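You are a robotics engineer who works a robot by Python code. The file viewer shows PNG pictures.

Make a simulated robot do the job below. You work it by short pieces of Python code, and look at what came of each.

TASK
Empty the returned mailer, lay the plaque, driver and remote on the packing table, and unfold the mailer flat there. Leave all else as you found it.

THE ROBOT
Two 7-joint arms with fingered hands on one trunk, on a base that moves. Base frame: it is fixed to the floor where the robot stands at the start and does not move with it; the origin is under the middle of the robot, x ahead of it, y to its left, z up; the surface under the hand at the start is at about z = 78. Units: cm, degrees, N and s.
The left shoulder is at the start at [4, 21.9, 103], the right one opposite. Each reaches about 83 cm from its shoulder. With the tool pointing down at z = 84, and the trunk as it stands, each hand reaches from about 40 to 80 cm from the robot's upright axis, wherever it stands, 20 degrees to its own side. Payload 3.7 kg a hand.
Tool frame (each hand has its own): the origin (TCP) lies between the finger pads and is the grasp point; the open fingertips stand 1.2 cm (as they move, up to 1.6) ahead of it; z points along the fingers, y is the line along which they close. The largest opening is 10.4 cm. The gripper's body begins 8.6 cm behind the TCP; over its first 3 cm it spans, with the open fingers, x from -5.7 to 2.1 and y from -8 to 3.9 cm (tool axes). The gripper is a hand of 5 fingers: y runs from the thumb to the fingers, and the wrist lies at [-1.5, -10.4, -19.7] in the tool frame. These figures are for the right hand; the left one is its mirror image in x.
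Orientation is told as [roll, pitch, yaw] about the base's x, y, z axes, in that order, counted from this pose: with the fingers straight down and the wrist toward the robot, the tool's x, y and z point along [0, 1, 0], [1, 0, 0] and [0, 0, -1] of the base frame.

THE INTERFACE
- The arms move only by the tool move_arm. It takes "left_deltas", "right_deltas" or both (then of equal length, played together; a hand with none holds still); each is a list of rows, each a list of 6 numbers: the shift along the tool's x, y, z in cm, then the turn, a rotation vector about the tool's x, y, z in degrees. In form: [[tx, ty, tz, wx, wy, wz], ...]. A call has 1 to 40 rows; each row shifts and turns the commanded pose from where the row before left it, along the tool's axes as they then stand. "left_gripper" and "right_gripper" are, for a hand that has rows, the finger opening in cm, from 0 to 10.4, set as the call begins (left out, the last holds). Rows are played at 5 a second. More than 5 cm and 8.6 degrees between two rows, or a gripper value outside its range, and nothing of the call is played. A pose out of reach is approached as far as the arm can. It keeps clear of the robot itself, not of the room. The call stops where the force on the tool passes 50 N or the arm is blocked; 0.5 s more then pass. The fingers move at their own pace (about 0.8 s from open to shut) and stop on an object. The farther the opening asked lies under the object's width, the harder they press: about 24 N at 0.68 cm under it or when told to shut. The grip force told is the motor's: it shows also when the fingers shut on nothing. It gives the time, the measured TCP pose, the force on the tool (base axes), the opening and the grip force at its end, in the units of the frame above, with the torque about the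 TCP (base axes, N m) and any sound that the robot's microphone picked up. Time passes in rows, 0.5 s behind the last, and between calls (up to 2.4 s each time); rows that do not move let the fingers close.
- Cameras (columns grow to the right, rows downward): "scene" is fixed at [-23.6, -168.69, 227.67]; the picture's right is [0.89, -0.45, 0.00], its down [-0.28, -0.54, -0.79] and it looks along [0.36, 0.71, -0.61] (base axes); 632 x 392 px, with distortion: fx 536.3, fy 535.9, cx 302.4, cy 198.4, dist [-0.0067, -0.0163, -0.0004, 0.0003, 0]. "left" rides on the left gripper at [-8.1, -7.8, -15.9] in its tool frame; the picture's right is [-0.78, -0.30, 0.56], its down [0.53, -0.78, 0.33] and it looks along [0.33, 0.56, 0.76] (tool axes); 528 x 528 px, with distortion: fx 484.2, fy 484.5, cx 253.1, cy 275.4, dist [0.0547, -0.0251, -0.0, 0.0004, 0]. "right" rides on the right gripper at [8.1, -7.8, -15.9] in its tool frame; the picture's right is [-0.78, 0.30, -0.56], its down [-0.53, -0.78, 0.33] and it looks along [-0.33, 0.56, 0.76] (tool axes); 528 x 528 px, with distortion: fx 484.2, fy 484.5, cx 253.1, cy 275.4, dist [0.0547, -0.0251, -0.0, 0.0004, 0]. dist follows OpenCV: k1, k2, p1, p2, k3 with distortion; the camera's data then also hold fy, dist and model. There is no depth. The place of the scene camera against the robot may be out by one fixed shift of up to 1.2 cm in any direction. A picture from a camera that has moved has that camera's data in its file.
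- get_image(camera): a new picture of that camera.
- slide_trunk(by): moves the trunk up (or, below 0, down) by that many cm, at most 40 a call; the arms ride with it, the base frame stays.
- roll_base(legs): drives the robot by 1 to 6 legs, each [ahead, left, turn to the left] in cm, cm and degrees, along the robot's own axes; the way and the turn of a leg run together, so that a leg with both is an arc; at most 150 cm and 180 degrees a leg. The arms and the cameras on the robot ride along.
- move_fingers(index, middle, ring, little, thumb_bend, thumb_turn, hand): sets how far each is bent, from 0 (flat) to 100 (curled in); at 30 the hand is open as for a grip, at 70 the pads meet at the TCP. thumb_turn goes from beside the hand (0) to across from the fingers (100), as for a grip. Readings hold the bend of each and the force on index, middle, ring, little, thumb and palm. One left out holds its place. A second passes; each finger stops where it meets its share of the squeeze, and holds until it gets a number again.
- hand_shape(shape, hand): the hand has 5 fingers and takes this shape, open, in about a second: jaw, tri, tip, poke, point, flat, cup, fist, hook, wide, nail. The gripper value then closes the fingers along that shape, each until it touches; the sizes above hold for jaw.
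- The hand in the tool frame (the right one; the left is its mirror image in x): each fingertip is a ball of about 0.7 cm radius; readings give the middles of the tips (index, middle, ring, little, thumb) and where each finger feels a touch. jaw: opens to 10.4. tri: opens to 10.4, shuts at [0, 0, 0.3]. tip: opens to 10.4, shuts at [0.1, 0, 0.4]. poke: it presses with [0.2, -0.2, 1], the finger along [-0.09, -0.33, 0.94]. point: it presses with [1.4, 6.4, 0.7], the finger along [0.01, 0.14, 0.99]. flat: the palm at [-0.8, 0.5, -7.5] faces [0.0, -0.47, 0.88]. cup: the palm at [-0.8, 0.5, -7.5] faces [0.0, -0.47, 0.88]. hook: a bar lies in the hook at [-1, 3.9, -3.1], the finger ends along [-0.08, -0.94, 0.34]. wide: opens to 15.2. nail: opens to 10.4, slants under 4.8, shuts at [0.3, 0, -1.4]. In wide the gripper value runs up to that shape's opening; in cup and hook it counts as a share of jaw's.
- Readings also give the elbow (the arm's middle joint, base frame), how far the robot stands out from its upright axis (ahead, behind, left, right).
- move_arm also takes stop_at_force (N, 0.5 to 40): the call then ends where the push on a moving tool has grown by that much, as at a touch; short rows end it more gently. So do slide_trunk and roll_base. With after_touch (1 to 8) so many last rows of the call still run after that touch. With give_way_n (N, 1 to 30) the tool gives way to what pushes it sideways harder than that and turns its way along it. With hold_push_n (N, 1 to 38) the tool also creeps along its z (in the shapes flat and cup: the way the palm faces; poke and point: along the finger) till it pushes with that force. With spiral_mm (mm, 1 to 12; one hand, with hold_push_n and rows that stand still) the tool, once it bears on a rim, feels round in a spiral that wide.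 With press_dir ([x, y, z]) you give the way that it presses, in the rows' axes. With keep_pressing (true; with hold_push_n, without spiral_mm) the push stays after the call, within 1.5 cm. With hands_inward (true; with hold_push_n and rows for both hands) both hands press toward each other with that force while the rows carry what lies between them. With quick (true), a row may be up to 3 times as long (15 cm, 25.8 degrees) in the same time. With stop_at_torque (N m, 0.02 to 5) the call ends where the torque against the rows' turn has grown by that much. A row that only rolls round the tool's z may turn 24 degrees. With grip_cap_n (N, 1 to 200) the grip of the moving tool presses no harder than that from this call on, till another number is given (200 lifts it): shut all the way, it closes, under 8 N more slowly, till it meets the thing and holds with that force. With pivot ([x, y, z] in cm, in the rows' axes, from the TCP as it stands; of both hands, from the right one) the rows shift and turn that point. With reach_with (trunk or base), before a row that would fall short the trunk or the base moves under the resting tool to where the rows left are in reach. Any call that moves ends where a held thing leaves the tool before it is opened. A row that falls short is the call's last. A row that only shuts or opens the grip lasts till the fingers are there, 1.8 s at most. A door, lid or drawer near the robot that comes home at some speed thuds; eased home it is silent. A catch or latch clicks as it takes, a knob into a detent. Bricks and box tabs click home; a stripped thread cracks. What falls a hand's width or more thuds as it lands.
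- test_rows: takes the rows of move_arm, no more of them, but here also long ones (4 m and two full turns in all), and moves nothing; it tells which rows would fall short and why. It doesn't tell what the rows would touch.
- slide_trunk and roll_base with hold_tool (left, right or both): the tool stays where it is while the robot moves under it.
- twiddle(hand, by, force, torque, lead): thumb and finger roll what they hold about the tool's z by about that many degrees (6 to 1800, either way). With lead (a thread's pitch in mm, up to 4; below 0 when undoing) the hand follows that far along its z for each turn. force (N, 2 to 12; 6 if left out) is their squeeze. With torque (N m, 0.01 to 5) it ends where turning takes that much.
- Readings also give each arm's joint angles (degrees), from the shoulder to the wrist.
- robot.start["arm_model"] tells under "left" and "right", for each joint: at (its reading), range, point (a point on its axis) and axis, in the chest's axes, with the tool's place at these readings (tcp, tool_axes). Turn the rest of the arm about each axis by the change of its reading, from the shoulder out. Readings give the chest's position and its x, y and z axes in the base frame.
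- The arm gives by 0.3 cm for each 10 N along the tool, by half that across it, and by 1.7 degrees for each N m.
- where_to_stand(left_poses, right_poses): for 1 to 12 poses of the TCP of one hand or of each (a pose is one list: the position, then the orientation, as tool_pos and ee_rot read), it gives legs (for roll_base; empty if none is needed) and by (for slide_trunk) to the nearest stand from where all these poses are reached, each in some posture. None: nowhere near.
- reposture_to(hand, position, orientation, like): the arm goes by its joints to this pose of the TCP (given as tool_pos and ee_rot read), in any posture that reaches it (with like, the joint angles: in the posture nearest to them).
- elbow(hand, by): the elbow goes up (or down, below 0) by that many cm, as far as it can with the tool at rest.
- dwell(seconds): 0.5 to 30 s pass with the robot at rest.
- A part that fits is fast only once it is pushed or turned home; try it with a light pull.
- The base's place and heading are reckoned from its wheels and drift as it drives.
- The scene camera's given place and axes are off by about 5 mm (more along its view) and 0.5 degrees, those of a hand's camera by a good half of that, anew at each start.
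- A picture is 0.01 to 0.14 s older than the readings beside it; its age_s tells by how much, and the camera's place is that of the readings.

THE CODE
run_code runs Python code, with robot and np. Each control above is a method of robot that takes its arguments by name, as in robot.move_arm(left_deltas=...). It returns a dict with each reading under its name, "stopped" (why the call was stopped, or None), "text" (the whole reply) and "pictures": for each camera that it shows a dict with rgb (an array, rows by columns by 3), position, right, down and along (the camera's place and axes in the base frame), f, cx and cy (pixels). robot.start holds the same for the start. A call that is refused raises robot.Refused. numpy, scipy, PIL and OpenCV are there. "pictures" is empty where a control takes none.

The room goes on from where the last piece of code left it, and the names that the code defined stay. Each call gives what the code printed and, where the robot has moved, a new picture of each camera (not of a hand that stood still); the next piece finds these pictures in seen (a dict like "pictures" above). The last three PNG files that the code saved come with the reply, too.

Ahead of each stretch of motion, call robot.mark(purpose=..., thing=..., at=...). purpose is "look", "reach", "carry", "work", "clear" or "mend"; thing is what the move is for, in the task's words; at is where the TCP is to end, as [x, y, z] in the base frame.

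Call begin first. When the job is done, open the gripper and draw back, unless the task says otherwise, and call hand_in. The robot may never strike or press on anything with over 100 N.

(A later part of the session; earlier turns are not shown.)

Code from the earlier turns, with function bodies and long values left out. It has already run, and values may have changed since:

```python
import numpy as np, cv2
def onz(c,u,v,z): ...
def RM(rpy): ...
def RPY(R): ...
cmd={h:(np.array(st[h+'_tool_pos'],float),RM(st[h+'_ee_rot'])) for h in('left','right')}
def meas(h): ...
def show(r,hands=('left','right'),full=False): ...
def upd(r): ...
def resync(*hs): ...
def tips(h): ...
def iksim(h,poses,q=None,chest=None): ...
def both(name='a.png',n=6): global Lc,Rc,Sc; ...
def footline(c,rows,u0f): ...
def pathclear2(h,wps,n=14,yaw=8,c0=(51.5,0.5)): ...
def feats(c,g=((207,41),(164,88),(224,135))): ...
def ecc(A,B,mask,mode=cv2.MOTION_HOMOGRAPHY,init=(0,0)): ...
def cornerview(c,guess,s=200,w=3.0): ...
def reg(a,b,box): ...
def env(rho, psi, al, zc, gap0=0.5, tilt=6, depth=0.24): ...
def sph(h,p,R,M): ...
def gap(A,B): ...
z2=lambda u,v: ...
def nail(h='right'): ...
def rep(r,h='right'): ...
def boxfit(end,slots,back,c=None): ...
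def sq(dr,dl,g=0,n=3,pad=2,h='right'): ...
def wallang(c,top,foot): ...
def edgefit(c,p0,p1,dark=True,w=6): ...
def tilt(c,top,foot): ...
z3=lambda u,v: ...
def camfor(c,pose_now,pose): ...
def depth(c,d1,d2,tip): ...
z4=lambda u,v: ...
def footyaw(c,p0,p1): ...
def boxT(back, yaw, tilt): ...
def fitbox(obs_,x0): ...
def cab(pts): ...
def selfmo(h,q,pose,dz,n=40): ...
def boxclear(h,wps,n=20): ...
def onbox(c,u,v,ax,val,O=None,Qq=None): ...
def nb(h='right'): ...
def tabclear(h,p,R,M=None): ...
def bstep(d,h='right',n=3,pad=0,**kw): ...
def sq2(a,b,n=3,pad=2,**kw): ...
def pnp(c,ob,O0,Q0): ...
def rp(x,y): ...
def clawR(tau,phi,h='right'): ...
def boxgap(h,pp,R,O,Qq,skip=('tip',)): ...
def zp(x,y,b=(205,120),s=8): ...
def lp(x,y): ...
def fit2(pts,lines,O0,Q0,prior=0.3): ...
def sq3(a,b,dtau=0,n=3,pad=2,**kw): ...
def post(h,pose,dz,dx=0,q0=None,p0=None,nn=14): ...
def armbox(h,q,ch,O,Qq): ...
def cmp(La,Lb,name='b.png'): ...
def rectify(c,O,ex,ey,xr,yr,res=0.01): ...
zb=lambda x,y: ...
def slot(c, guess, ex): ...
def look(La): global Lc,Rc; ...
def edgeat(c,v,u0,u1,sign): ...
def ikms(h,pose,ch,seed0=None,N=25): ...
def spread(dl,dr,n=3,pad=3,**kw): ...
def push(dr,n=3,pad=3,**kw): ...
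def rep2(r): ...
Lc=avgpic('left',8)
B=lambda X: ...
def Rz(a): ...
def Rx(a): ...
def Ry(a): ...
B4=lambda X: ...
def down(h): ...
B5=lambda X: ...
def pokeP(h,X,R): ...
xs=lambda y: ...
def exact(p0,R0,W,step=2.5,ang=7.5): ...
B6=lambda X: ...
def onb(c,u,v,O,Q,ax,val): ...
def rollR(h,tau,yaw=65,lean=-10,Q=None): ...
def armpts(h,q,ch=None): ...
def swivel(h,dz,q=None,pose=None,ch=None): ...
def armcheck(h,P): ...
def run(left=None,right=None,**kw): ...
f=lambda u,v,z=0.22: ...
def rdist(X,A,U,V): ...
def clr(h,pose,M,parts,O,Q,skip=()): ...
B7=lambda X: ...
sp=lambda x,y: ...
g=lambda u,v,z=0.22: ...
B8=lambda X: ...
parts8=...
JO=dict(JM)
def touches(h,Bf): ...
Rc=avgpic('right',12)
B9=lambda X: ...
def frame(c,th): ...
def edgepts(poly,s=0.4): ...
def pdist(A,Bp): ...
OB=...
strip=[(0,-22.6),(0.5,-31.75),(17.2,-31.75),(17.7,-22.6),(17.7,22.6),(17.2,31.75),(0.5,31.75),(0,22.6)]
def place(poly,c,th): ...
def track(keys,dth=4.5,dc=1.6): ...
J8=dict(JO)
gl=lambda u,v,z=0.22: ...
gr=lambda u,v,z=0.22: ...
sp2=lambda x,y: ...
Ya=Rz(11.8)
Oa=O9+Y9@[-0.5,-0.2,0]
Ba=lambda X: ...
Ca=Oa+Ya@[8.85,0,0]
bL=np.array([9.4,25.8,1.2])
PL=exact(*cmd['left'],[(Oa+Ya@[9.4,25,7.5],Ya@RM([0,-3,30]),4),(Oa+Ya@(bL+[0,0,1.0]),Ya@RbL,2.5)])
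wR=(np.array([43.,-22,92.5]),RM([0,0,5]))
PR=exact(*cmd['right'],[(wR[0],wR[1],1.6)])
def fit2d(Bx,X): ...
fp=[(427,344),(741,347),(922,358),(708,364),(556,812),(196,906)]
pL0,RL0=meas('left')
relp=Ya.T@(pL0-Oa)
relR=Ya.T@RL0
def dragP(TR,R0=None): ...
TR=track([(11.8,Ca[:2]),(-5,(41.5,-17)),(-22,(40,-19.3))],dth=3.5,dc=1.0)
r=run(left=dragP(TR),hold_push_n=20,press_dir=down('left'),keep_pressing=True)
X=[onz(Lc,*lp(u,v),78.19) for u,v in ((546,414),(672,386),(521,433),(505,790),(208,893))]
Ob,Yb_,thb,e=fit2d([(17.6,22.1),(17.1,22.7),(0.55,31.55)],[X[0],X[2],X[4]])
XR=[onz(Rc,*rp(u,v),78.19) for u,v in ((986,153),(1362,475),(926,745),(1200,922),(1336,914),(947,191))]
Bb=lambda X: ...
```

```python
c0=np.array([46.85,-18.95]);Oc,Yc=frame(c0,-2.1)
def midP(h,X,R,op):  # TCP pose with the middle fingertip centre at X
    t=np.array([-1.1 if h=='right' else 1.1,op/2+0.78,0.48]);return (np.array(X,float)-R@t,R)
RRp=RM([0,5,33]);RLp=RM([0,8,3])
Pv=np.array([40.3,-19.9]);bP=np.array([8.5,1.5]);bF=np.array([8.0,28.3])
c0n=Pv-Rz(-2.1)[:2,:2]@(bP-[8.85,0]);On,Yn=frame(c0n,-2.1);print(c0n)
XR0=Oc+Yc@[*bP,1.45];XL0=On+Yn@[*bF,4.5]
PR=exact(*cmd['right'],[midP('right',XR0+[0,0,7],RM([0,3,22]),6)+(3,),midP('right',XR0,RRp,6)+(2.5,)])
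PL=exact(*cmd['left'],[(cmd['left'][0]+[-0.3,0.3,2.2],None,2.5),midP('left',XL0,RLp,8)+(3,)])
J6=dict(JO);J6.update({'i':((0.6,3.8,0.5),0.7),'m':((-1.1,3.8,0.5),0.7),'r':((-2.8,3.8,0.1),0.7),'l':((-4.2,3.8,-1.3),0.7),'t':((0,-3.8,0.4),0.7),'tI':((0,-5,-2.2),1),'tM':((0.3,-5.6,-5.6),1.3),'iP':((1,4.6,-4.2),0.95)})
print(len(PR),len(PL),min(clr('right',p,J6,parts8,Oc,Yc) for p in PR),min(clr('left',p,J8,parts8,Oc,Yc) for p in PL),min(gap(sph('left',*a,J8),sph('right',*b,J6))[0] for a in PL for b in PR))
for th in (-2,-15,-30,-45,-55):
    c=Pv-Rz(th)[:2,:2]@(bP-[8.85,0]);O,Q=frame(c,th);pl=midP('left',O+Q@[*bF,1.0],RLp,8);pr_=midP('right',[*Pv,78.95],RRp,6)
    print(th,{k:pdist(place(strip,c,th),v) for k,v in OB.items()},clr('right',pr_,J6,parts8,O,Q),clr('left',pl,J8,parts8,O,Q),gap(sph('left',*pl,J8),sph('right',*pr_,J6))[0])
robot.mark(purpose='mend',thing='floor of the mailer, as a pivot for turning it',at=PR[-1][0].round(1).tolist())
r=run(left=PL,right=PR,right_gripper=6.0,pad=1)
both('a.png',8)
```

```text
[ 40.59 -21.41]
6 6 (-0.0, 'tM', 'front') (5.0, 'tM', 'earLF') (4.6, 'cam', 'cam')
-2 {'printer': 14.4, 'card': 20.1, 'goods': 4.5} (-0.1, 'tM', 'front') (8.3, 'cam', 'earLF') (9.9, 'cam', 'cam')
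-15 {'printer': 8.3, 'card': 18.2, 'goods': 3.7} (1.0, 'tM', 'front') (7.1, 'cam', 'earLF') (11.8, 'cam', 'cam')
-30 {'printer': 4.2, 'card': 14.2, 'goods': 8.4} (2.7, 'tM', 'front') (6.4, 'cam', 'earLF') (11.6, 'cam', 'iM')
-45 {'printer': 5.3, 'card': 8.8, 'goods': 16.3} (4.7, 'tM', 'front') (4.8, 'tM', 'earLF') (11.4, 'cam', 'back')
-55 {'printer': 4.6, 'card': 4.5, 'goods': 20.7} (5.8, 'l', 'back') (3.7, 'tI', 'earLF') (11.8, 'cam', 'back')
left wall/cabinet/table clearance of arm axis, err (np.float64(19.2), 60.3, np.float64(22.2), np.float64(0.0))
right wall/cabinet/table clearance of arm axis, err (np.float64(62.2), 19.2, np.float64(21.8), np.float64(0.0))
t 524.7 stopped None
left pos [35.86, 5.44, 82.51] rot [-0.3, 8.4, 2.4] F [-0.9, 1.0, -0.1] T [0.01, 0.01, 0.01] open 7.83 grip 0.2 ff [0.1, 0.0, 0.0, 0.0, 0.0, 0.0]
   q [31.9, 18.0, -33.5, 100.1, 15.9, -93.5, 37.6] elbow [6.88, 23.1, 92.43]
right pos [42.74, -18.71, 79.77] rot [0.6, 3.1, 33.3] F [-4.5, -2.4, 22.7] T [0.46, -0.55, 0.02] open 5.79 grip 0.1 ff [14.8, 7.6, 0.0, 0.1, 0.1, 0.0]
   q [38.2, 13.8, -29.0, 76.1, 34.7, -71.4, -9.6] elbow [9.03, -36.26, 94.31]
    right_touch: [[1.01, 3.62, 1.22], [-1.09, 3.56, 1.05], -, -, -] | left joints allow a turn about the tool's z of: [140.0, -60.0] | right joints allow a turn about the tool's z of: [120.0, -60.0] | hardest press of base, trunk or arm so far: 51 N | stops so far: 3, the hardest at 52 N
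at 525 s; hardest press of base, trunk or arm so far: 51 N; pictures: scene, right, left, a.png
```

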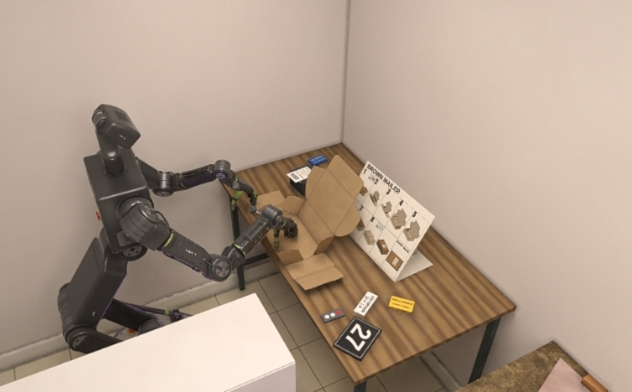

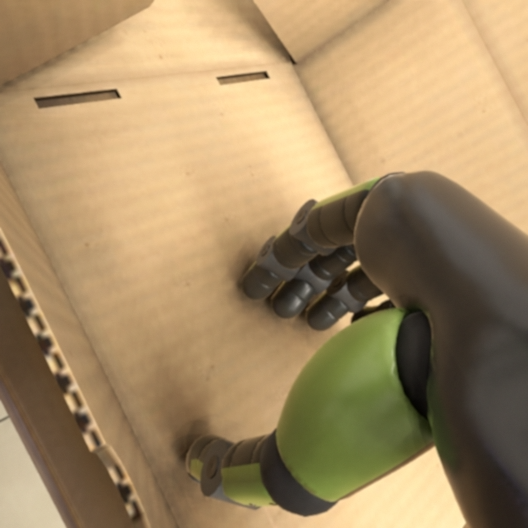

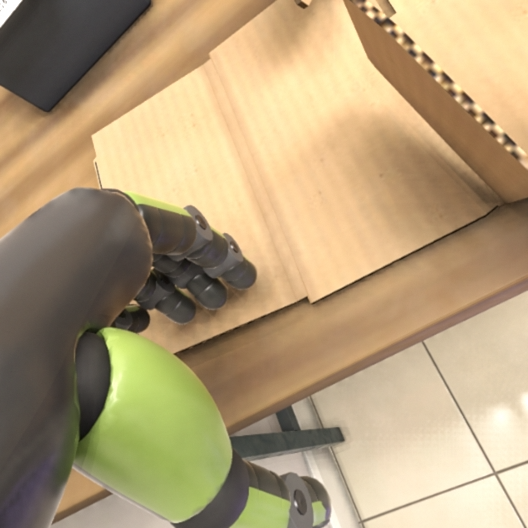

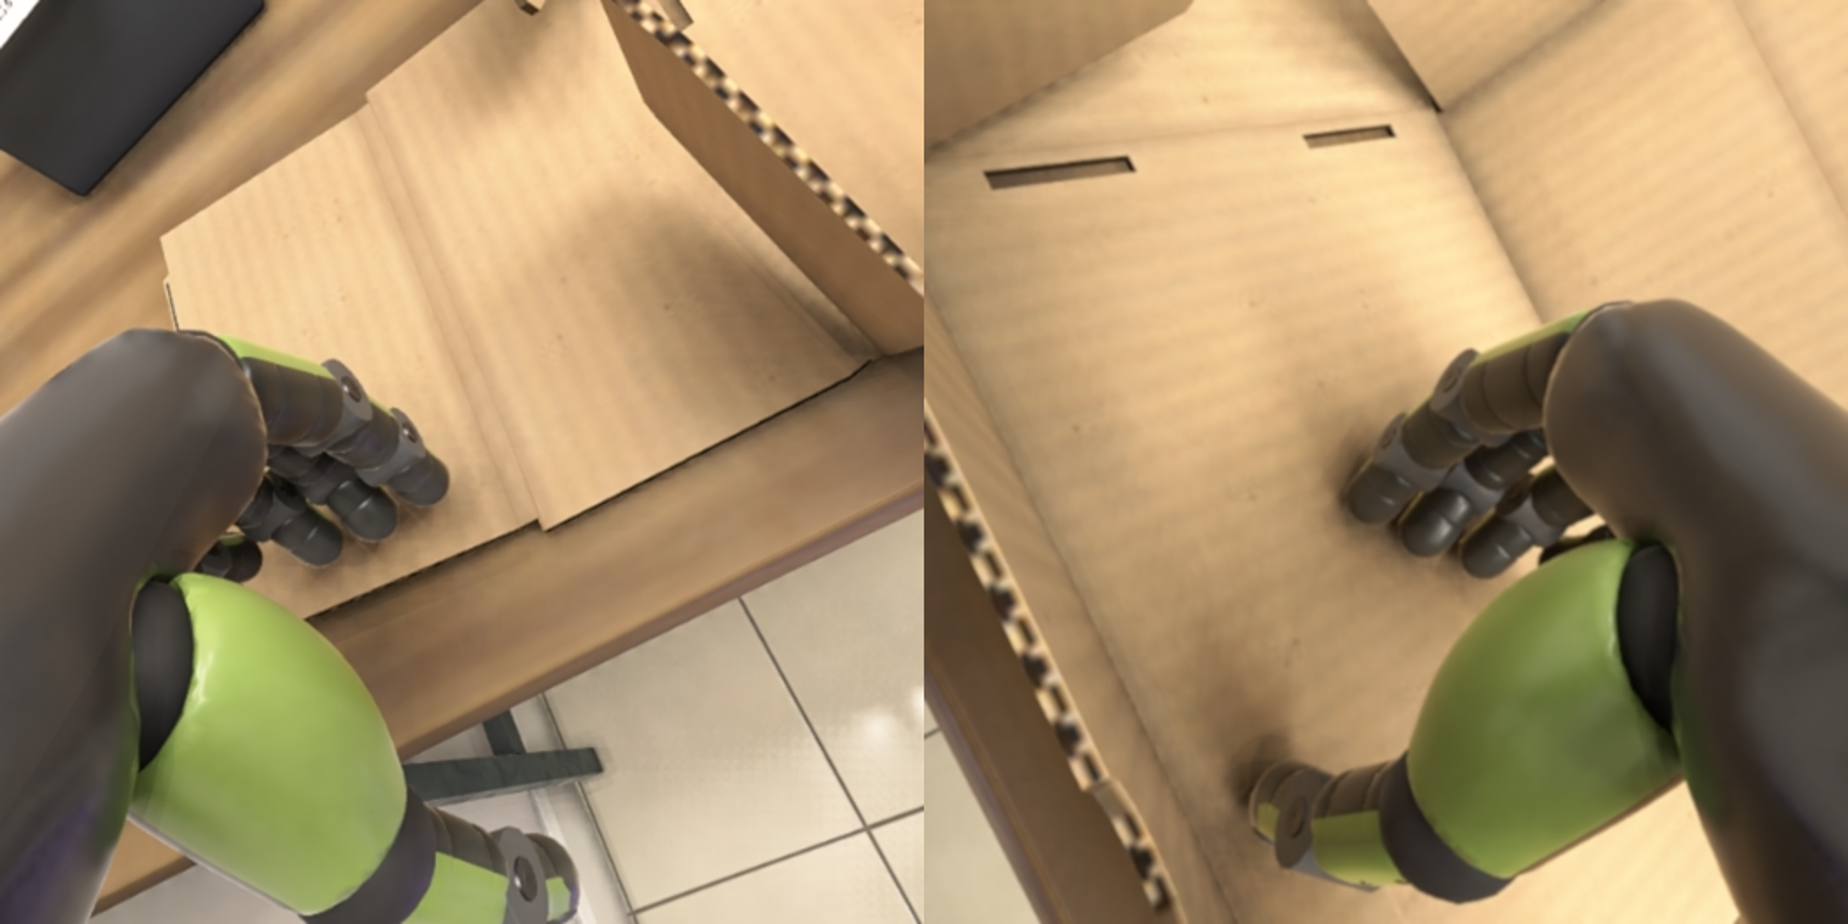

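```python
resync()
SLOT=[(2.5,12.9),(6.06,12.9),(11.65,12.9),(15.2,12.9)]
X=[onz(Rc,*rp(u,v),78.19) for u,v in ((987,181),(1133,164),(1306,141),(1393,131))]
Oc,Yc,thc,e=fit2d(SLOT,X);c0=(Oc+Yc@[8.85,0,0])[:2];Bc=lambda X:(Yc.T@(np.array(X)-Oc)).round(2)
print(c0,thc,e,Bc(onz(Rc,*rp(1443,112),78.19)),touches('right',Bc))
print('Lc',[Bc(onz(Lc,*lp(u,v),78.19)) for u,v in ((872,359),(547,531),(366,95))],[onb(Lc,*lp(u,v),Oc,Yc,0,xx) for u,v,xx in ((872,359,-0.3),(547,531,-0.3),(366,95,17.4),(160,238,16.9))],'edge',onz(Lc,*lp(922,480),77.97),onz(Lc,*lp(400,745),77.97))
tp=np.mean([t[2] for t in touches('right',Bc)],0);bP=tp[:2]
c1=np.array([39.3,-21]);Pv=c1+Rz(-55)[:2,:2]@(bP-[8.85,0]);c0n=Pv-Rz(thc)[:2,:2]@(bP-[8.85,0]);print(bP,Pv,c0n)
d=np.r_[c0n-c0,0]
robot.mark(purpose='carry',thing='mailer, turned so that its lid has room on the table',at=(cmd['right'][0]+d).round(1).tolist())
r=run(right=exact(*cmd['right'],[(cmd['right'][0]+d,None,1.2)]),pad=1,hold_push_n=9,press_dir=down('right'),keep_pressing=True)
both('a.png',8)
```

```text
[ 47.04 -18.83] -1.9456071563942716 0.19304192621559935 [18.07 13.32  0.22] [(0, 14.8, [6.86, 2.86, 0.4]), (1, 7.6, [8.03, 1.11, 0.55])]
Lc [array([-0.31, 13.28,  0.22]), array([-0.36, 22.35,  0.22]), array([17.7 , 22.42,  0.22])] [array([-0.3 , 13.27,  0.18]), array([-0.3 , 22.4 ,  0.05]), array([17.4 , 22.34,  0.47]), array([16.9 , 31.74,  1.83])] edge [35.31 -4.67 77.97] [35.2  10.64 77.97]
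[7.45 1.98] [ 40.12 -18.71] [ 41.46 -20.74]
right wall/cabinet/table clearance of arm axis, err (np.float64(65.2), 14.5, np.float64(21.5), np.float64(0.001))
t 526.4 stopped None
left pos [36.01, 5.3, 82.64] rot [-0.3, 8.5, 2.4] F [-0.1, 0.0, 0.1] T [-0.01, 0.01, -0.02] open 7.83 grip 0.1 ff [0.1, 0.1, 0.0, 0.0, 0.0, 0.0]
   q [31.9, 18.0, -33.5, 100.3, 15.9, -93.5, 37.6] elbow [6.88, 23.1, 92.43]
right pos [37.24, -20.79, 79.9] rot [0.6, 4.4, 33.1] F [-0.1, -2.6, 11.1] T [0.21, -0.28, -0.03] open 5.67 grip 0.1 ff [8.6, 1.0, 0.1, 0.0, 0.8, 0.0]
   q [29.7, 19.9, -27.6, 92.3, 34.7, -77.2, -4.9] elbow [5.08, -39.4, 92.31]
    right_touch: [[0.86, 3.83, 1.18], [-0.98, 3.45, 1.15], -, -, [0.36, -4.12, 1.24]] | right joints allow a turn about the tool's z of: [120.0, -100.0] | hardest press of base, trunk or arm so far: 51 N | stops so far: 3, the hardest at 52 N
at 526 s; hardest press of base, trunk or arm so far: 51 N; pictures: scene, right, a.png
```

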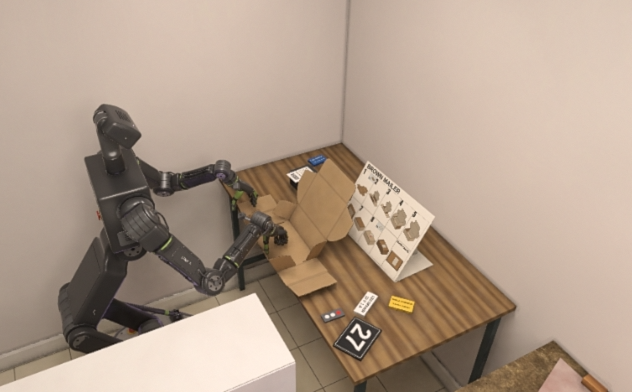

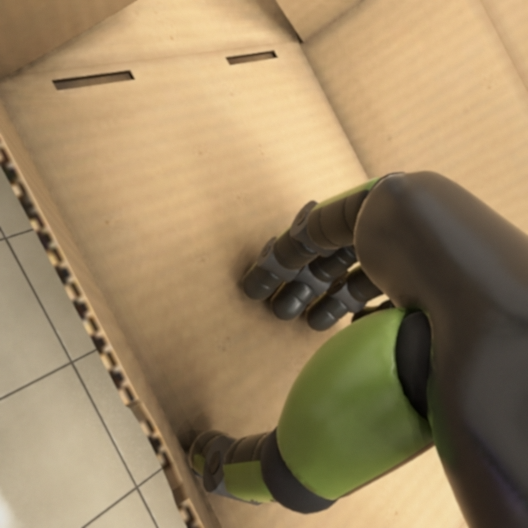

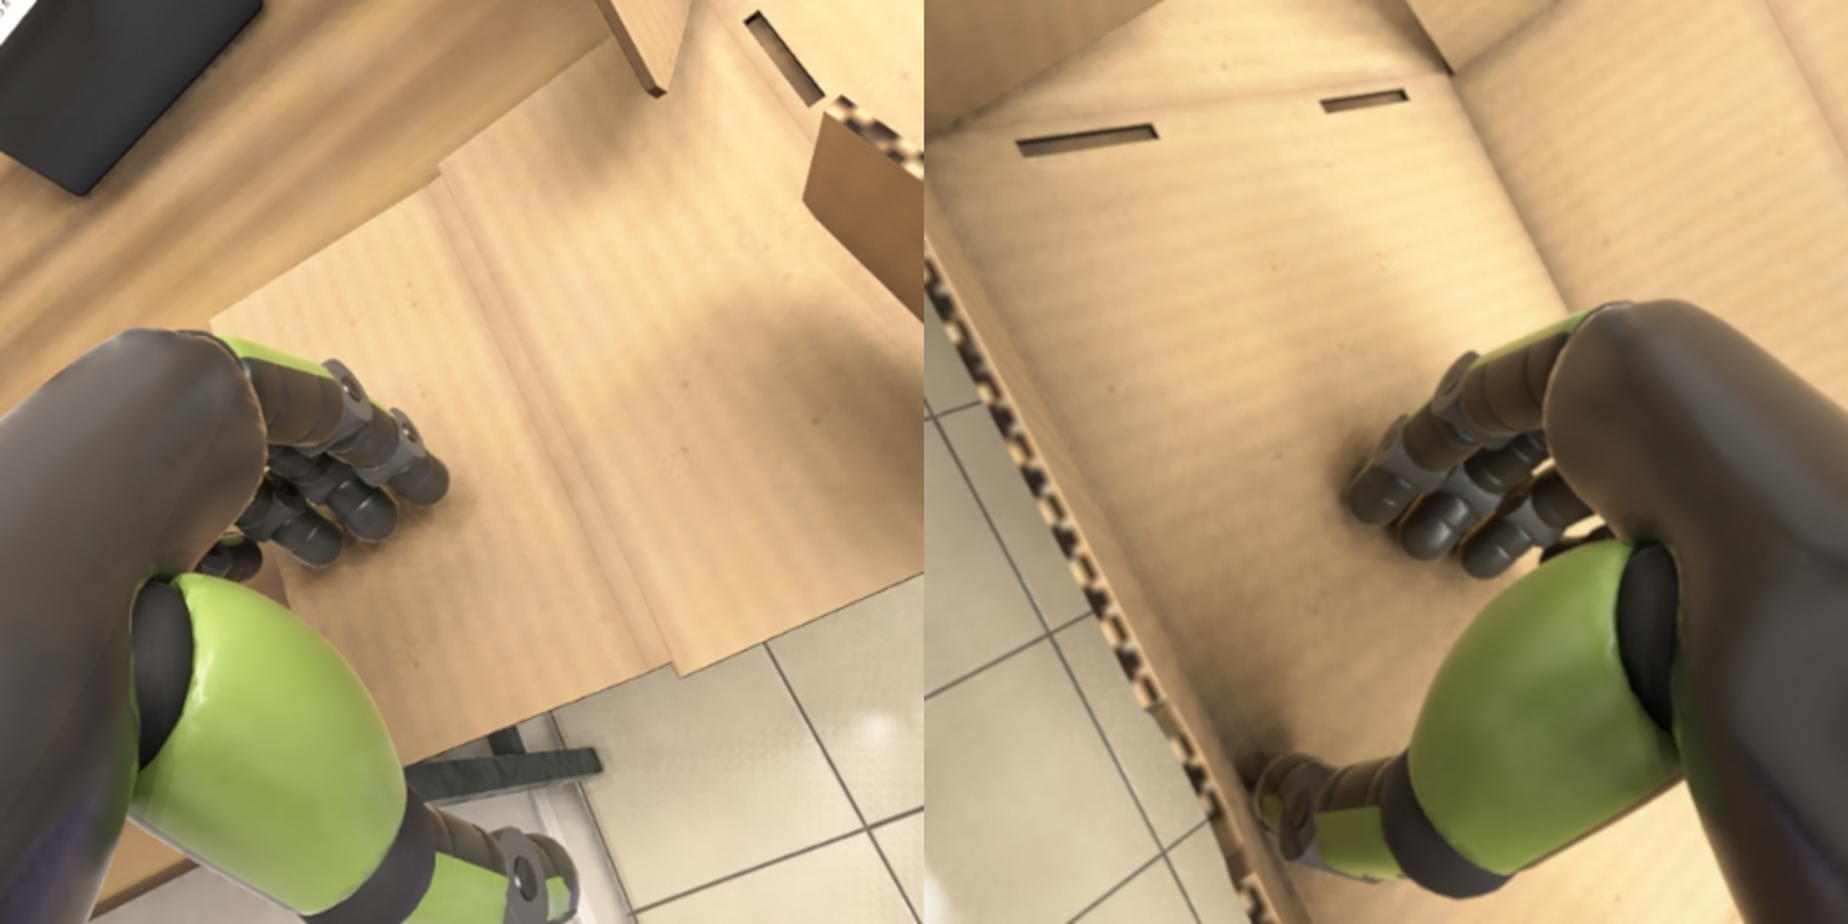

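```python
X=[onz(Rc,*rp(u,v),78.19) for u,v in ((1019,149),(1156,131),(1322,107),(1407,95))]
Oc,Yc,thc,e=fit2d([(2.6,12.9),(6.05,12.9),(11.6,12.9),(15.05,12.9)],X);Oc=Oc+Yc@[0.2,0,0];c0=(Oc+Yc@[8.85,0,0])[:2]
print(c0,thc,e,Bc(onz(Rc,*rp(1455,74),78.19)),touches('right',Bc),'Lc',[Bc(onz(Lc,*lp(u,v),78.3)) for u,v in ((682,678),(439,165))],Bc(tips('left')[1]))
Pv=np.array(touches('right',lambda X:X)[0][2]);Pv[2]=77.97
def swingL(Xf,Pv,dth,R,step=3.0):
    n=int(np.ceil(abs(dth)/step));return [midP('left',np.r_[(Pv+Rz(dth*i/n)@(Xf-Pv))[:2],Xf[2]],R,8) for i in range(1,n+1)]
for th in (-15,-30,-45,-55):
    c=(Pv+Rz(th-thc)@(np.r_[c0,77.97]-Pv))[:2];print(th,c.round(1),{k:pdist(place(strip,c,th),v) for k,v in OB.items()})
resync('left');Xf=Oc+Yc@[7.0,28.0,1.35]
r=run(left=exact(*cmd['left'],[midP('left',Xf,cmd['left'][1],8)+(1.3,)]))
if r and not r['stopped']:
    r=robot.move_arm(left_deltas=[[0]*6]*3,hold_push_n=20,press_dir=down('left'));upd(r);resync('left');print(touches('left',Bc))
    Xf=tips('left')[1];P=swingL(Xf,Pv,-27,cmd['left'][1]);P=[(p-P[0][0]+P[0][0]+(cmd['left'][0]-midP('left',Xf,cmd['left'][1],8)[0]),R) for p,R in P]
    robot.mark(purpose='carry',thing='mailer, turned so that its lid has room on the table',at=P[-1][0].round(1).tolist())
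    r=run(left=P,pad=1,hold_push_n=20,press_dir=down('left'),keep_pressing=True)
both('a.png',8)
```

```text
[ 42.76 -20.25] -0.9530129672123124 0.27487838432300293 [17.8  13.38  0.22] [(0, 8.6, [5.94, 2.18, 0.47]), (1, 1.0, [6.66, 0.45, 0.51]), (4, 0.8, [-0.35, -2.67, 1.01])] Lc [array([-0.7 , 22.34,  0.33]), array([17.2 , 22.37,  0.33])] [ 6.21 26.73  3.51]
-15 [ 42.1 -20.9] {'printer': 6.3, 'card': 16.5, 'goods': 4.3}
-30 [ 41.3 -21.4] {'printer': 3.5, 'card': 12.9, 'goods': 7.3}
-45 [ 40.4 -21.6] {'printer': 4.9, 'card': 7.8, 'goods': 15.4}
-55 [ 39.8 -21.7] {'printer': 4.6, 'card': 3.7, 'goods': 19.9}
left wall/cabinet/table clearance of arm axis, err (np.float64(15.9), 62.5, np.float64(24.0), np.float64(0.001))
t 527.9 stopped None
left pos [36.72, 6.78, 80.35] rot [-0.3, 8.5, 2.4] F [-0.3, 0.3, 0.1] T [-0.02, 0.01, 0.04] open 7.82 grip 0.0 ff [0.0, 0.2, 0.0, 0.0, 0.0, 0.0]
   q [30.5, 19.2, -32.9, 97.2, 16.1, -88.9, 36.2] elbow [6.4, 24.12, 92.27]
right pos [37.19, -20.81, 79.85] rot [0.5, 4.4, 33.2] F [2.2, -1.5, 9.0] T [0.16, -0.29, 0.01] open 5.93 grip 0.1 ff [4.6, 4.8, 0.1, 0.0, 2.4, 0.0]
   q [29.7, 19.9, -27.6, 92.2, 34.7, -77.2, -5.0] elbow [5.08, -39.4, 92.31]
    right_touch: [[1.12, 4.12, 1.21], [-0.93, 3.49, 1.15], -, -, [0.46, -4.19, 1.25]] | left joints allow a turn about the tool's z of: [130.0, -70.0] | hardest press of base, trunk or arm so far: 51 N | stops so far: 3, the hardest at 52 N
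[(0, 8.3, [7.41, 26.1, 0.39]), (1, 7.4, [6.7, 28.06, 0.46])]
left wall/cabinet/table clearance of arm axis, err (np.float64(16.2), 62.9, np.float64(22.0), np.float64(0.001))
t 531.5 stopped None
left pos [48.63, 3.25, 79.67] rot [-0.1, 6.2, 2.8] F [-2.6, 3.5, 17.5] T [0.27, -0.83, 0.18] open 8.01 grip 0.0 ff [0.0, 17.5, 0.0, 0.0, 0.0, 0.0]
   q [48.0, 6.1, -34.6, 59.7, 13.9, -72.3, 30.6] elbow [13.82, 16.51, 97.49]
right pos [37.15, -20.71, 79.8] rot [0.4, 4.4, 33.4] F [1.2, 0.0, 8.8] T [0.12, -0.31, 0.04] open 6.05 grip 0.1 ff [1.2, 8.2, 0.0, 0.0, 0.8, 0.1]
   q [29.8, 19.7, -27.8, 92.0, 34.6, -77.0, -5.1] elbow [5.07, -39.39, 91.83]
    left_touch: [-, [0.86, 5.3, 1.15], -, -, -] | right_touch: [[1.01, 3.92, 1.18], [-0.89, 3.71, 1.2], -, -, [0.47, -4.26, 1.16]] | left joints allow a turn about the tool's z of: [60.0, -50.0] | hardest press of base, trunk or arm so far: 51 N | stops so far: 3, the hardest at 52 N
at 532 s; hardest press of base, trunk or arm so far: 51 N; pictures: scene, right, left, a.png
```

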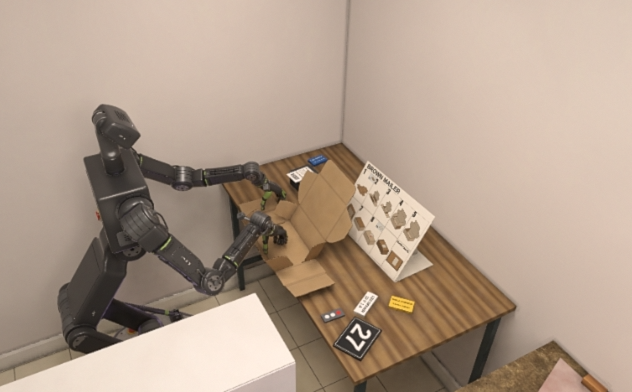

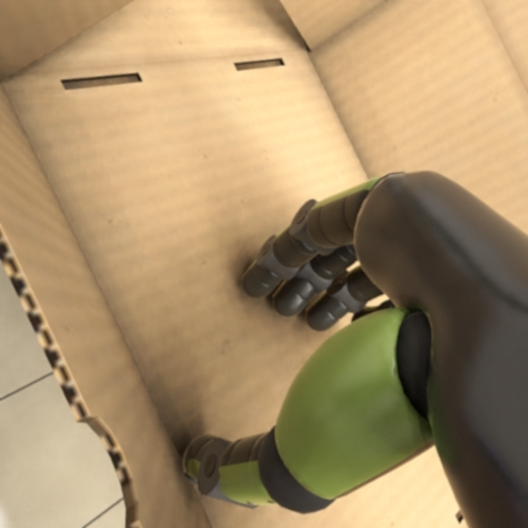

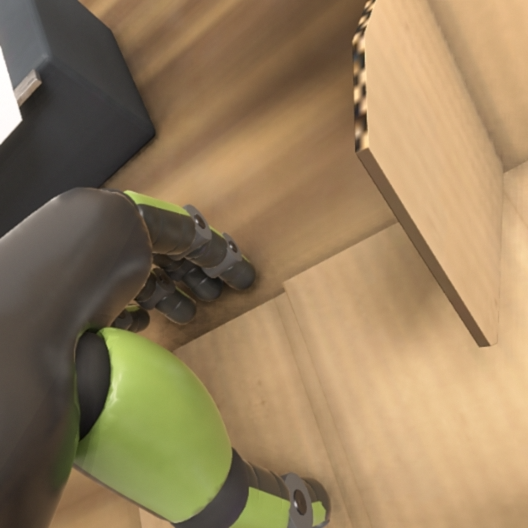

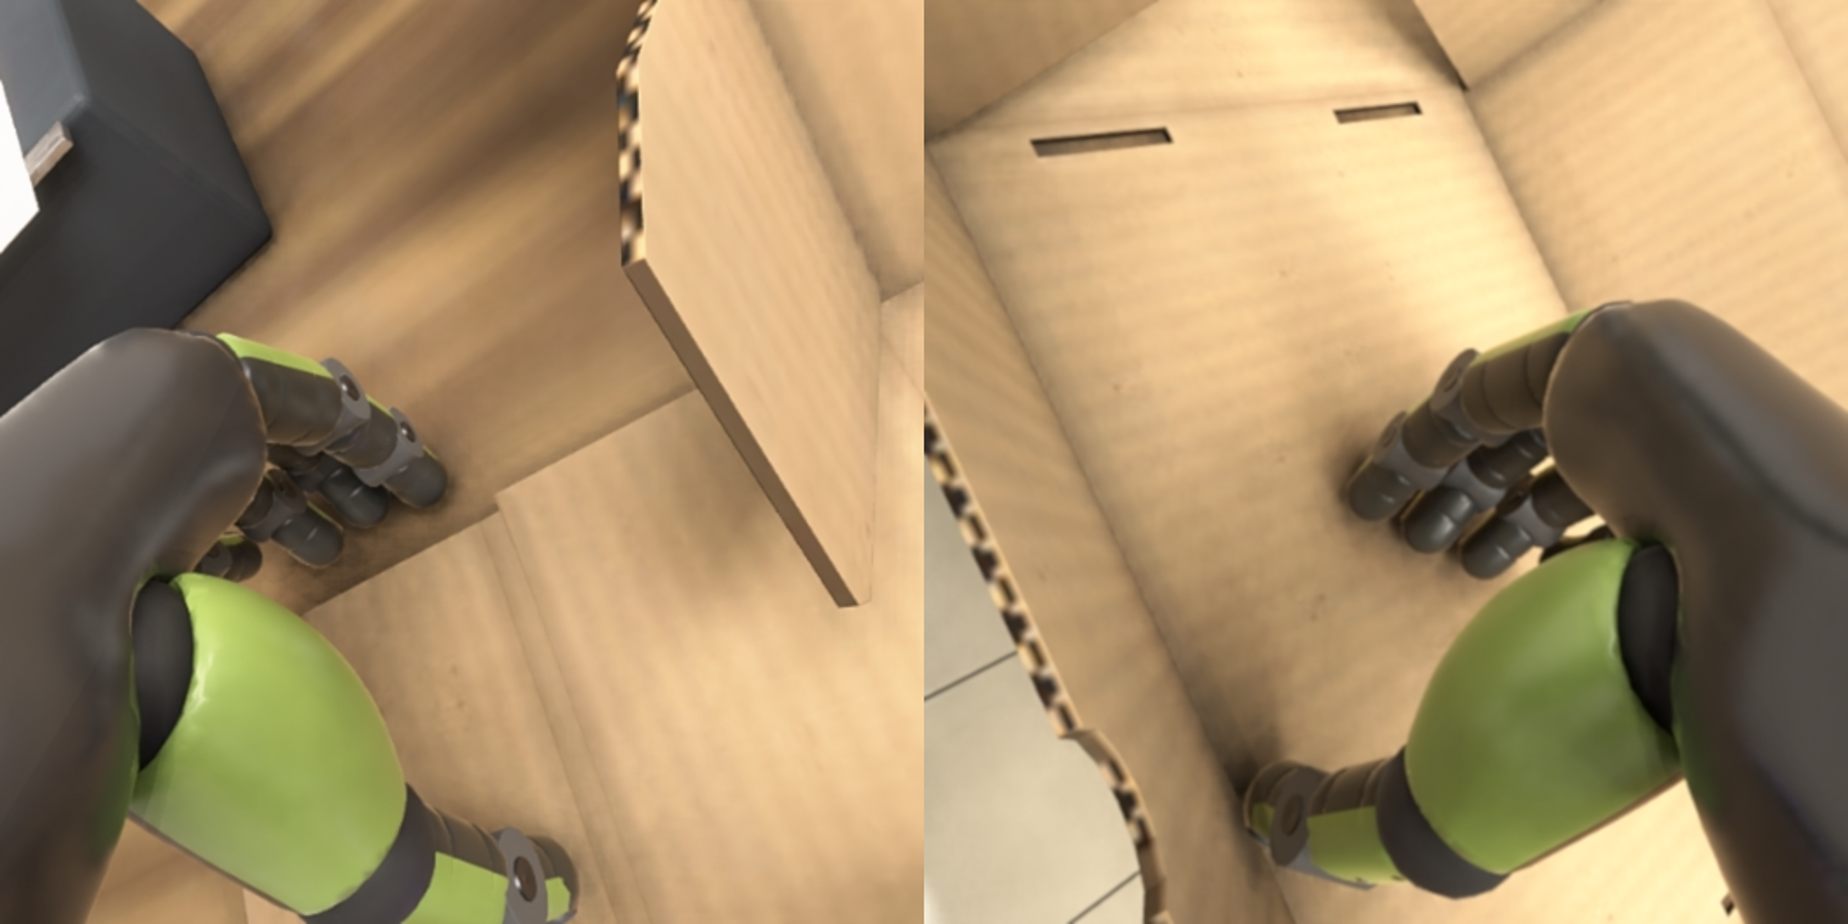

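```python
def poseR(pts,side=1):
    X=[onz(Rc,*rp(u,v),78.19) for u,v in pts]
    O,Q,th,e=fit2d([(2.6,12.9*side),(6.05,12.9*side),(11.6,12.9*side),(15.05,12.9*side)],X);O=O+Q@[0.15,0,0];return O,Q,th,e
Oc,Yc,thc,e=poseR(((1034,149),(1169,135),(1337,117),(1419,108)));c0=(Oc+Yc@[8.85,0,0])[:2]
print(c0,thc,e,Bc(onz(Rc,*rp(1467,91),78.19)),Bc(onz(Rc,*rp(928,150),78.19)),touches('right',Bc))
print('front top',[(z,Bc(onz(Rc,*rp(926,420),77.97+z)),Bc(onz(Rc,*rp(1068,733),77.97+z))) for z in (8,8.5)])
print('Lc',[Bc(onz(Lc,*lp(u,v),78.3)) for u,v in ((497,496),(882,302))],[onb(Lc,*lp(u,v),Oc,Yc,0,xx) for u,v,xx in ((497,496,17.6),(482,522,17.1),(302,611,17.1))],'printer',onz(Lc,*lp(273,236),77.97))
```

```text
[ 42.72 -20.2 ] -2.421036528063414 0.2998933838462321 [17.79 13.31  0.22] [-0.13 13.11  0.22] [(0, 1.2, [5.81, 2.31, 0.36]), (1, 8.2, [6.75, 0.65, 0.34]), (4, 0.8, [-0.49, -2.9, 1.0])]
front top [(8, array([-4.35,  5.08,  8.  ]), array([-4.4 ,  1.15,  8.  ])), (8.5, array([-4.46,  4.93,  8.5 ]), array([-4.51,  1.19,  8.5 ]))]
Lc [array([16.95, 22.16,  0.33]), array([16.65, 12.82,  0.33])] [array([17.6 , 22.68, -1.03]), array([17.1 , 23.31, -0.96]), array([17.1 , 29.38, -0.49])] printer [64.59  5.63 77.97]
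at 532 s; hardest press of base, trunk or arm so far: 51 N; pictures: none, as the robot has not moved
```

```python
parts9=dict(parts8);parts9['front']=((0.1,-13,0),(0,26,0),(-4.5,0,7.8))
parts9['earLF']=((0.1,13,0.3),(7.2,2.0,4.2),(-4.4,0,7.5));parts9['earRF']=((0.1,-13,0.3),(7.1,-2.5,4.1),(-4.4,0,7.5))
def idxP(h,X,R,op=10.4):
    t=np.array([0.6 if h=='right' else -0.6,op/2+0.7,0.33]);return (np.array(X,float)-R@t,R)
RLq=RM([0,-2,-5])
Pv=np.array(touches('right',lambda X:X)[1][2]);Pv[2]=77.97
# lift first, then read the true pose
r=run(left=exact(*cmd['left'],[(cmd['left'][0]+[-1.0,0.3,4.5],RM([0,3,0]),2.4)]),left_gripper=10.4);resync('left')
Xs=Oc+Yc@[-2.6,27.2,1.1]
robot.mark(purpose='mend',thing='edge of the far flap, to push the mailer round',at=idxP('left',Xs,RLq)[0].round(1).tolist())
P=exact(*cmd['left'],[idxP('left',Oc+Yc@[1,27.2,4.8],RLq)+(4.5,),idxP('left',Oc+Yc@[-2.6,27.2,3.6],RLq)+(4,),idxP('left',Xs,RLq)+(1.5,)])
print(min(clr('left',p,JO,parts9,Oc,Yc) for p in P),min(gap(sph('left',*p,JO),sph('right',*meas('right'),J6))[0] for p in P))
r=run(left=P);print([Bc(t) for t in tips('left')])
both('a.png',8)
```

```text
left wall/cabinet/table clearance of arm axis, err (np.float64(21.0), 62.9, np.float64(23.2), np.float64(0.0))
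t 532.4 stopped None
left pos [47.53, 3.55, 82.89] rot [-0.5, 5.3, -0.7] F [0.5, 0.2, 0.2] T [-0.02, -0.01, 0.0] open 10.12 grip 0.1 ff [0.0, 0.1, 0.1, 0.0, 0.1, 0.0]
   q [46.5, 9.2, -33.6, 70.3, 16.3, -78.2, 28.2] elbow [13.14, 18.45, 97.37]
right pos [37.21, -20.63, 79.74] rot [0.5, 4.6, 33.4] F [-0.5, 0.5, 9.9] T [0.16, -0.3, 0.03] open 6.02 grip 0.1 ff [3.0, 7.1, 0.0, 0.0, 0.0, 0.0]
   q [29.7, 19.8, -27.7, 92.3, 34.8, -77.1, -5.0] elbow [5.11, -39.55, 92.1]
    right_touch: [[1.06, 3.92, 1.22], [-1.06, 3.59, 1.2], -, -, -] | left joints allow a turn about the tool's z of: [70.0, -70.0] | hardest press of base, trunk or arm so far: 51 N | stops so far: 3, the hardest at 52 N
(6.6, 'cam', 'earLF') (11.0, 'cam', 'cam')
left wall/cabinet/table clearance of arm axis, err (np.float64(9.2), 63.2, np.float64(23.9), np.float64(0.001))
NOT RUN: arm too near
[array([18.45, 23.48,  4.13]), array([18.59, 25.2 ,  3.89]), array([18.4 , 26.83,  4.33]), array([18.33, 28.49,  6.32]), array([ 6.8 , 23.7 ,  5.24])]
at 532 s; hardest press of base, trunk or arm so far: 51 N; pictures: scene, left, a.png
```

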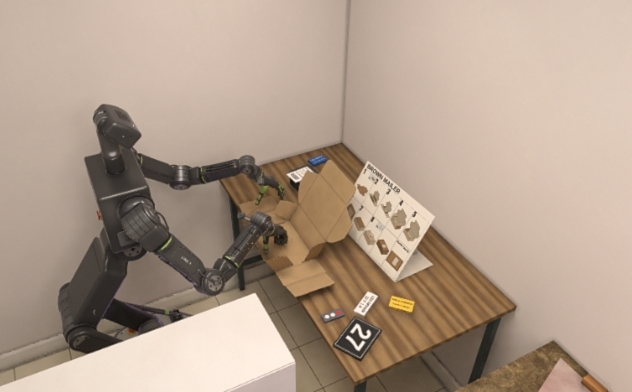

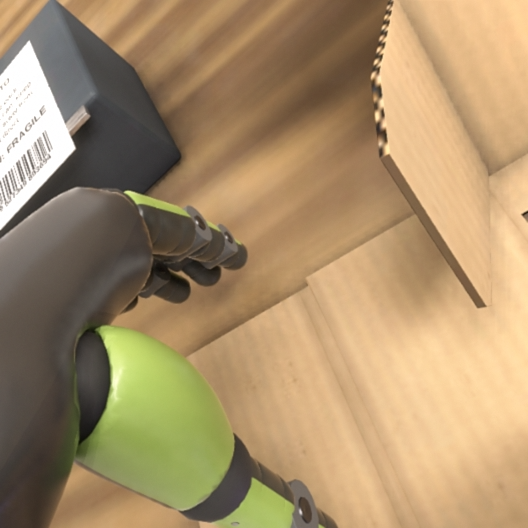

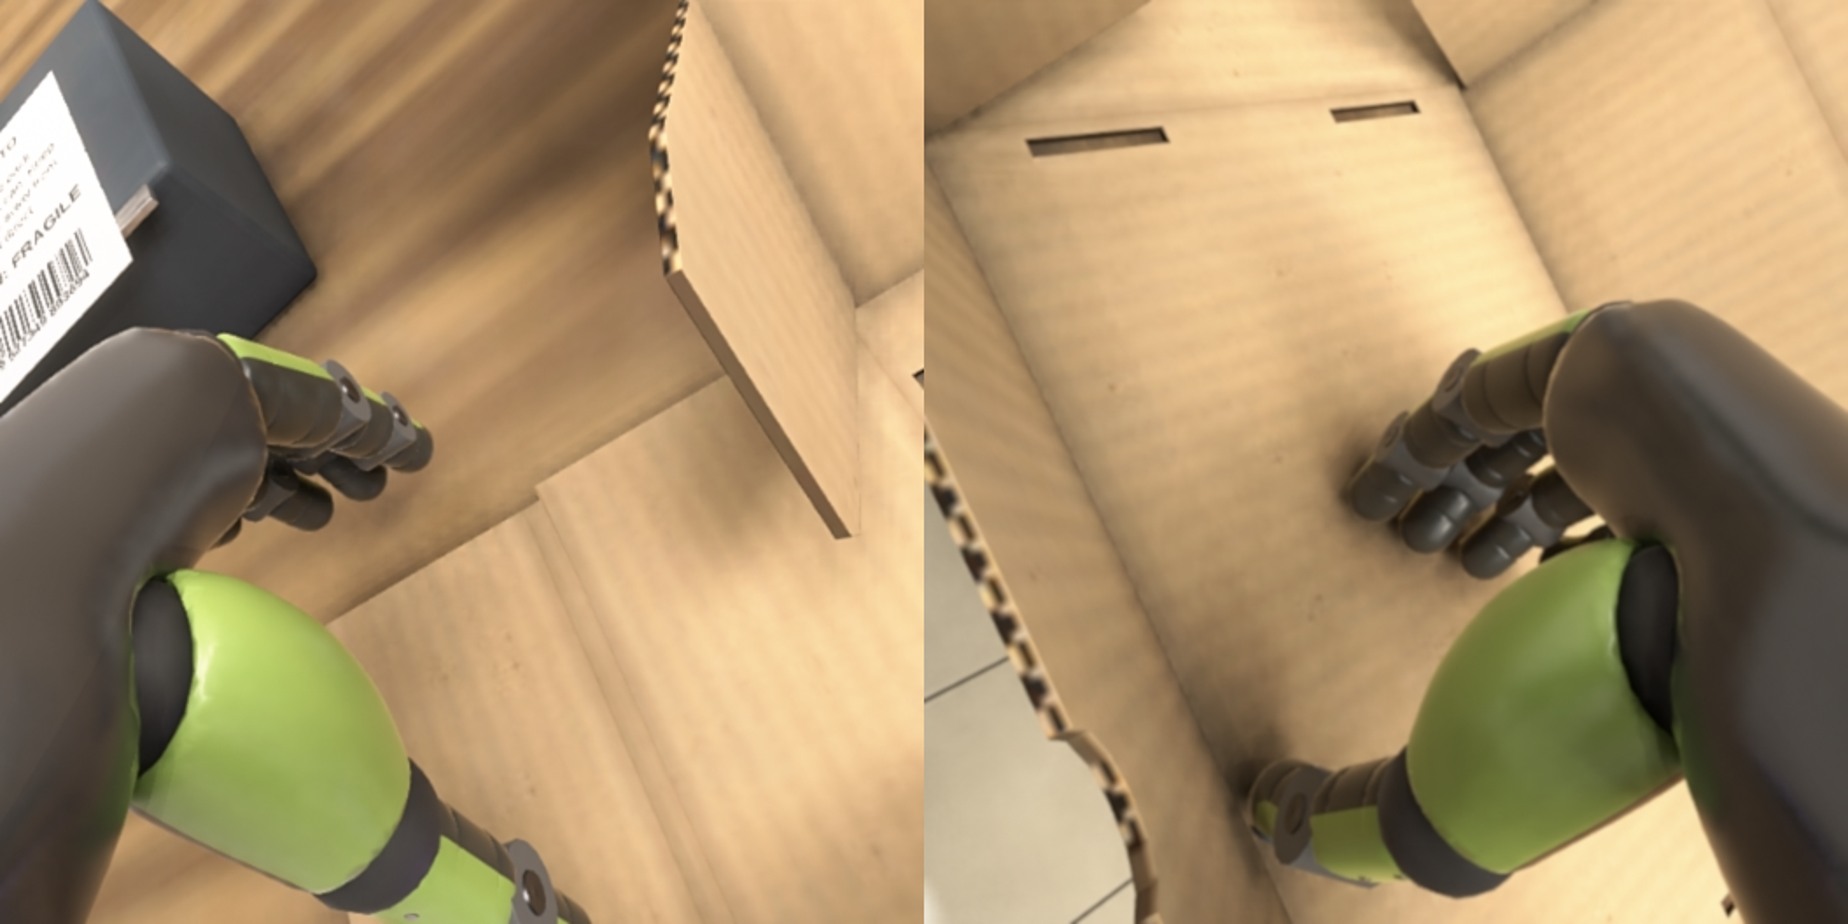

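```python
k=Bc(onz(Lc,*lp(857,307),78.19));print('corner',k)
print([onb(Lc,*lp(u,v),Oc,Yc,0,k[0]+dx) for u,v,dx in ((727,376,0.15),(535,487,0.15),(520,513,-0.3),(328,624,-0.3))],'foot',Bc(onz(Lc,*lp(349,912),78.5)),Bc(onz(Lc,*lp(349,912),79.5)),'printer',onz(Lc,*lp(317,277),77.97))
for yw in (-5,8):
  RLq=RM([0,2,yw])
  P=exact(*cmd['left'],[idxP('left',Oc+Yc@[1,27.2,4.8],RLq)+(4.5,),idxP('left',Oc+Yc@[-2.6,27.2,3.6],RLq)+(4,),idxP('left',Xs,RLq)+(1.5,)])
  for dz in (0,-1.5,-3):
    q=swivel('left',dz) if dz else None;o=iksim('left',P,q);print(yw,dz,o[0][1].round(),o[-1][1].round(),o[-1][0].round())
```

```text
corner [16.65 12.79  0.22]
[array([16.8 , 16.18,  0.36]), array([16.8 , 22.09,  0.64]), array([16.35, 22.82,  0.62]), array([16.35, 29.95,  0.9 ])] foot [ 8.63 32.1   0.53] [ 8.52 31.33  1.53] printer [64.47  5.63 77.97]
-5 0 [10. 21. 95.] [-4. 30. 90.] [ 11.  30. -31. 122.  13. -84.  37.]
-5 -1.5 [ 9. 17. 93.] [-6. 23. 87.] [  4.  17. -19. 122.   6. -87.  21.]
-5 -3 [ 8. 11. 92.] [-8. 15. 86.] [  0.   1.  -8. 122.  -1. -87.   3.]
8 0 [11. 21. 95.] [-3. 27. 89.] [ 13.  25. -35. 121.   2. -92.  49.]
8 -1.5 [ 9. 16. 93.] [-6. 21. 87.] [  5.  12. -24. 121.  -6. -92.  33.]
8 -3 [ 8. 11. 92.] [-9. 13. 86.] [  0.  -3. -13. 121. -14. -89.  16.]
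at 532 s; hardest press of base, trunk or arm so far: 51 N; pictures: none, as the robot has not moved
```

```python
RLq=RM([3,3,9])
P=exact(*cmd['left'],[idxP('left',Oc+Yc@[1,27.2,4.5],RLq)+(4.5,),idxP('left',Oc+Yc@[-2.8,27.2,3.3],RLq)+(4,),idxP('left',Oc+Yc@[-2.8,27.2,1.25],RLq)+(2.1,)])
r=run(left=P,pad=1)
if r: print([Bc(t) for t in tips('left')],tips('left')[0])
both('a.png',8)
```

```text
left wall/cabinet/table clearance of arm axis, err (np.float64(13.3), 60.0, np.float64(24.2), np.float64(0.001))
t 534.2 stopped None
left pos [26.3, 7.09, 80.09] rot [3.0, 3.2, 9.1] F [-0.2, 0.7, -0.8] T [0.03, 0.0, 0.01] open 10.08 grip 0.1 ff [0.0, 0.0, 0.0, 0.1, 0.0, 0.0]
   q [15.0, 23.3, -37.2, 121.0, 0.5, -97.6, 48.7] elbow [-1.23, 26.18, 89.23]
right pos [37.16, -20.58, 79.75] rot [0.6, 4.5, 33.3] F [0.4, 0.4, 8.6] T [0.16, -0.27, -0.01] open 6.06 grip 0.0 ff [2.2, 7.1, 0.0, 0.0, 0.0, 0.0]
   q [29.7, 19.8, -27.7, 92.3, 34.8, -77.2, -5.0] elbow [5.48, -39.17, 92.22]
    right_touch: [[0.97, 3.94, 1.19], [-0.94, 3.58, 1.26], -, -, -] | left joints allow a turn about the tool's z of: [250.0, -50.0] | hardest press of base, trunk or arm so far: 51 N | stops so far: 3, the hardest at 52 N
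[array([-2.9 , 27.13,  1.5 ]), array([-3.13, 28.93,  1.53]), array([-3.51, 30.41,  1.91]), array([-3.9, 31.9,  4. ]), array([-14.45,  25.36,   2.23])] [32.13  7.41 79.47]
at 534 s; hardest press of base, trunk or arm so far: 51 N; pictures: scene, left, a.png
```

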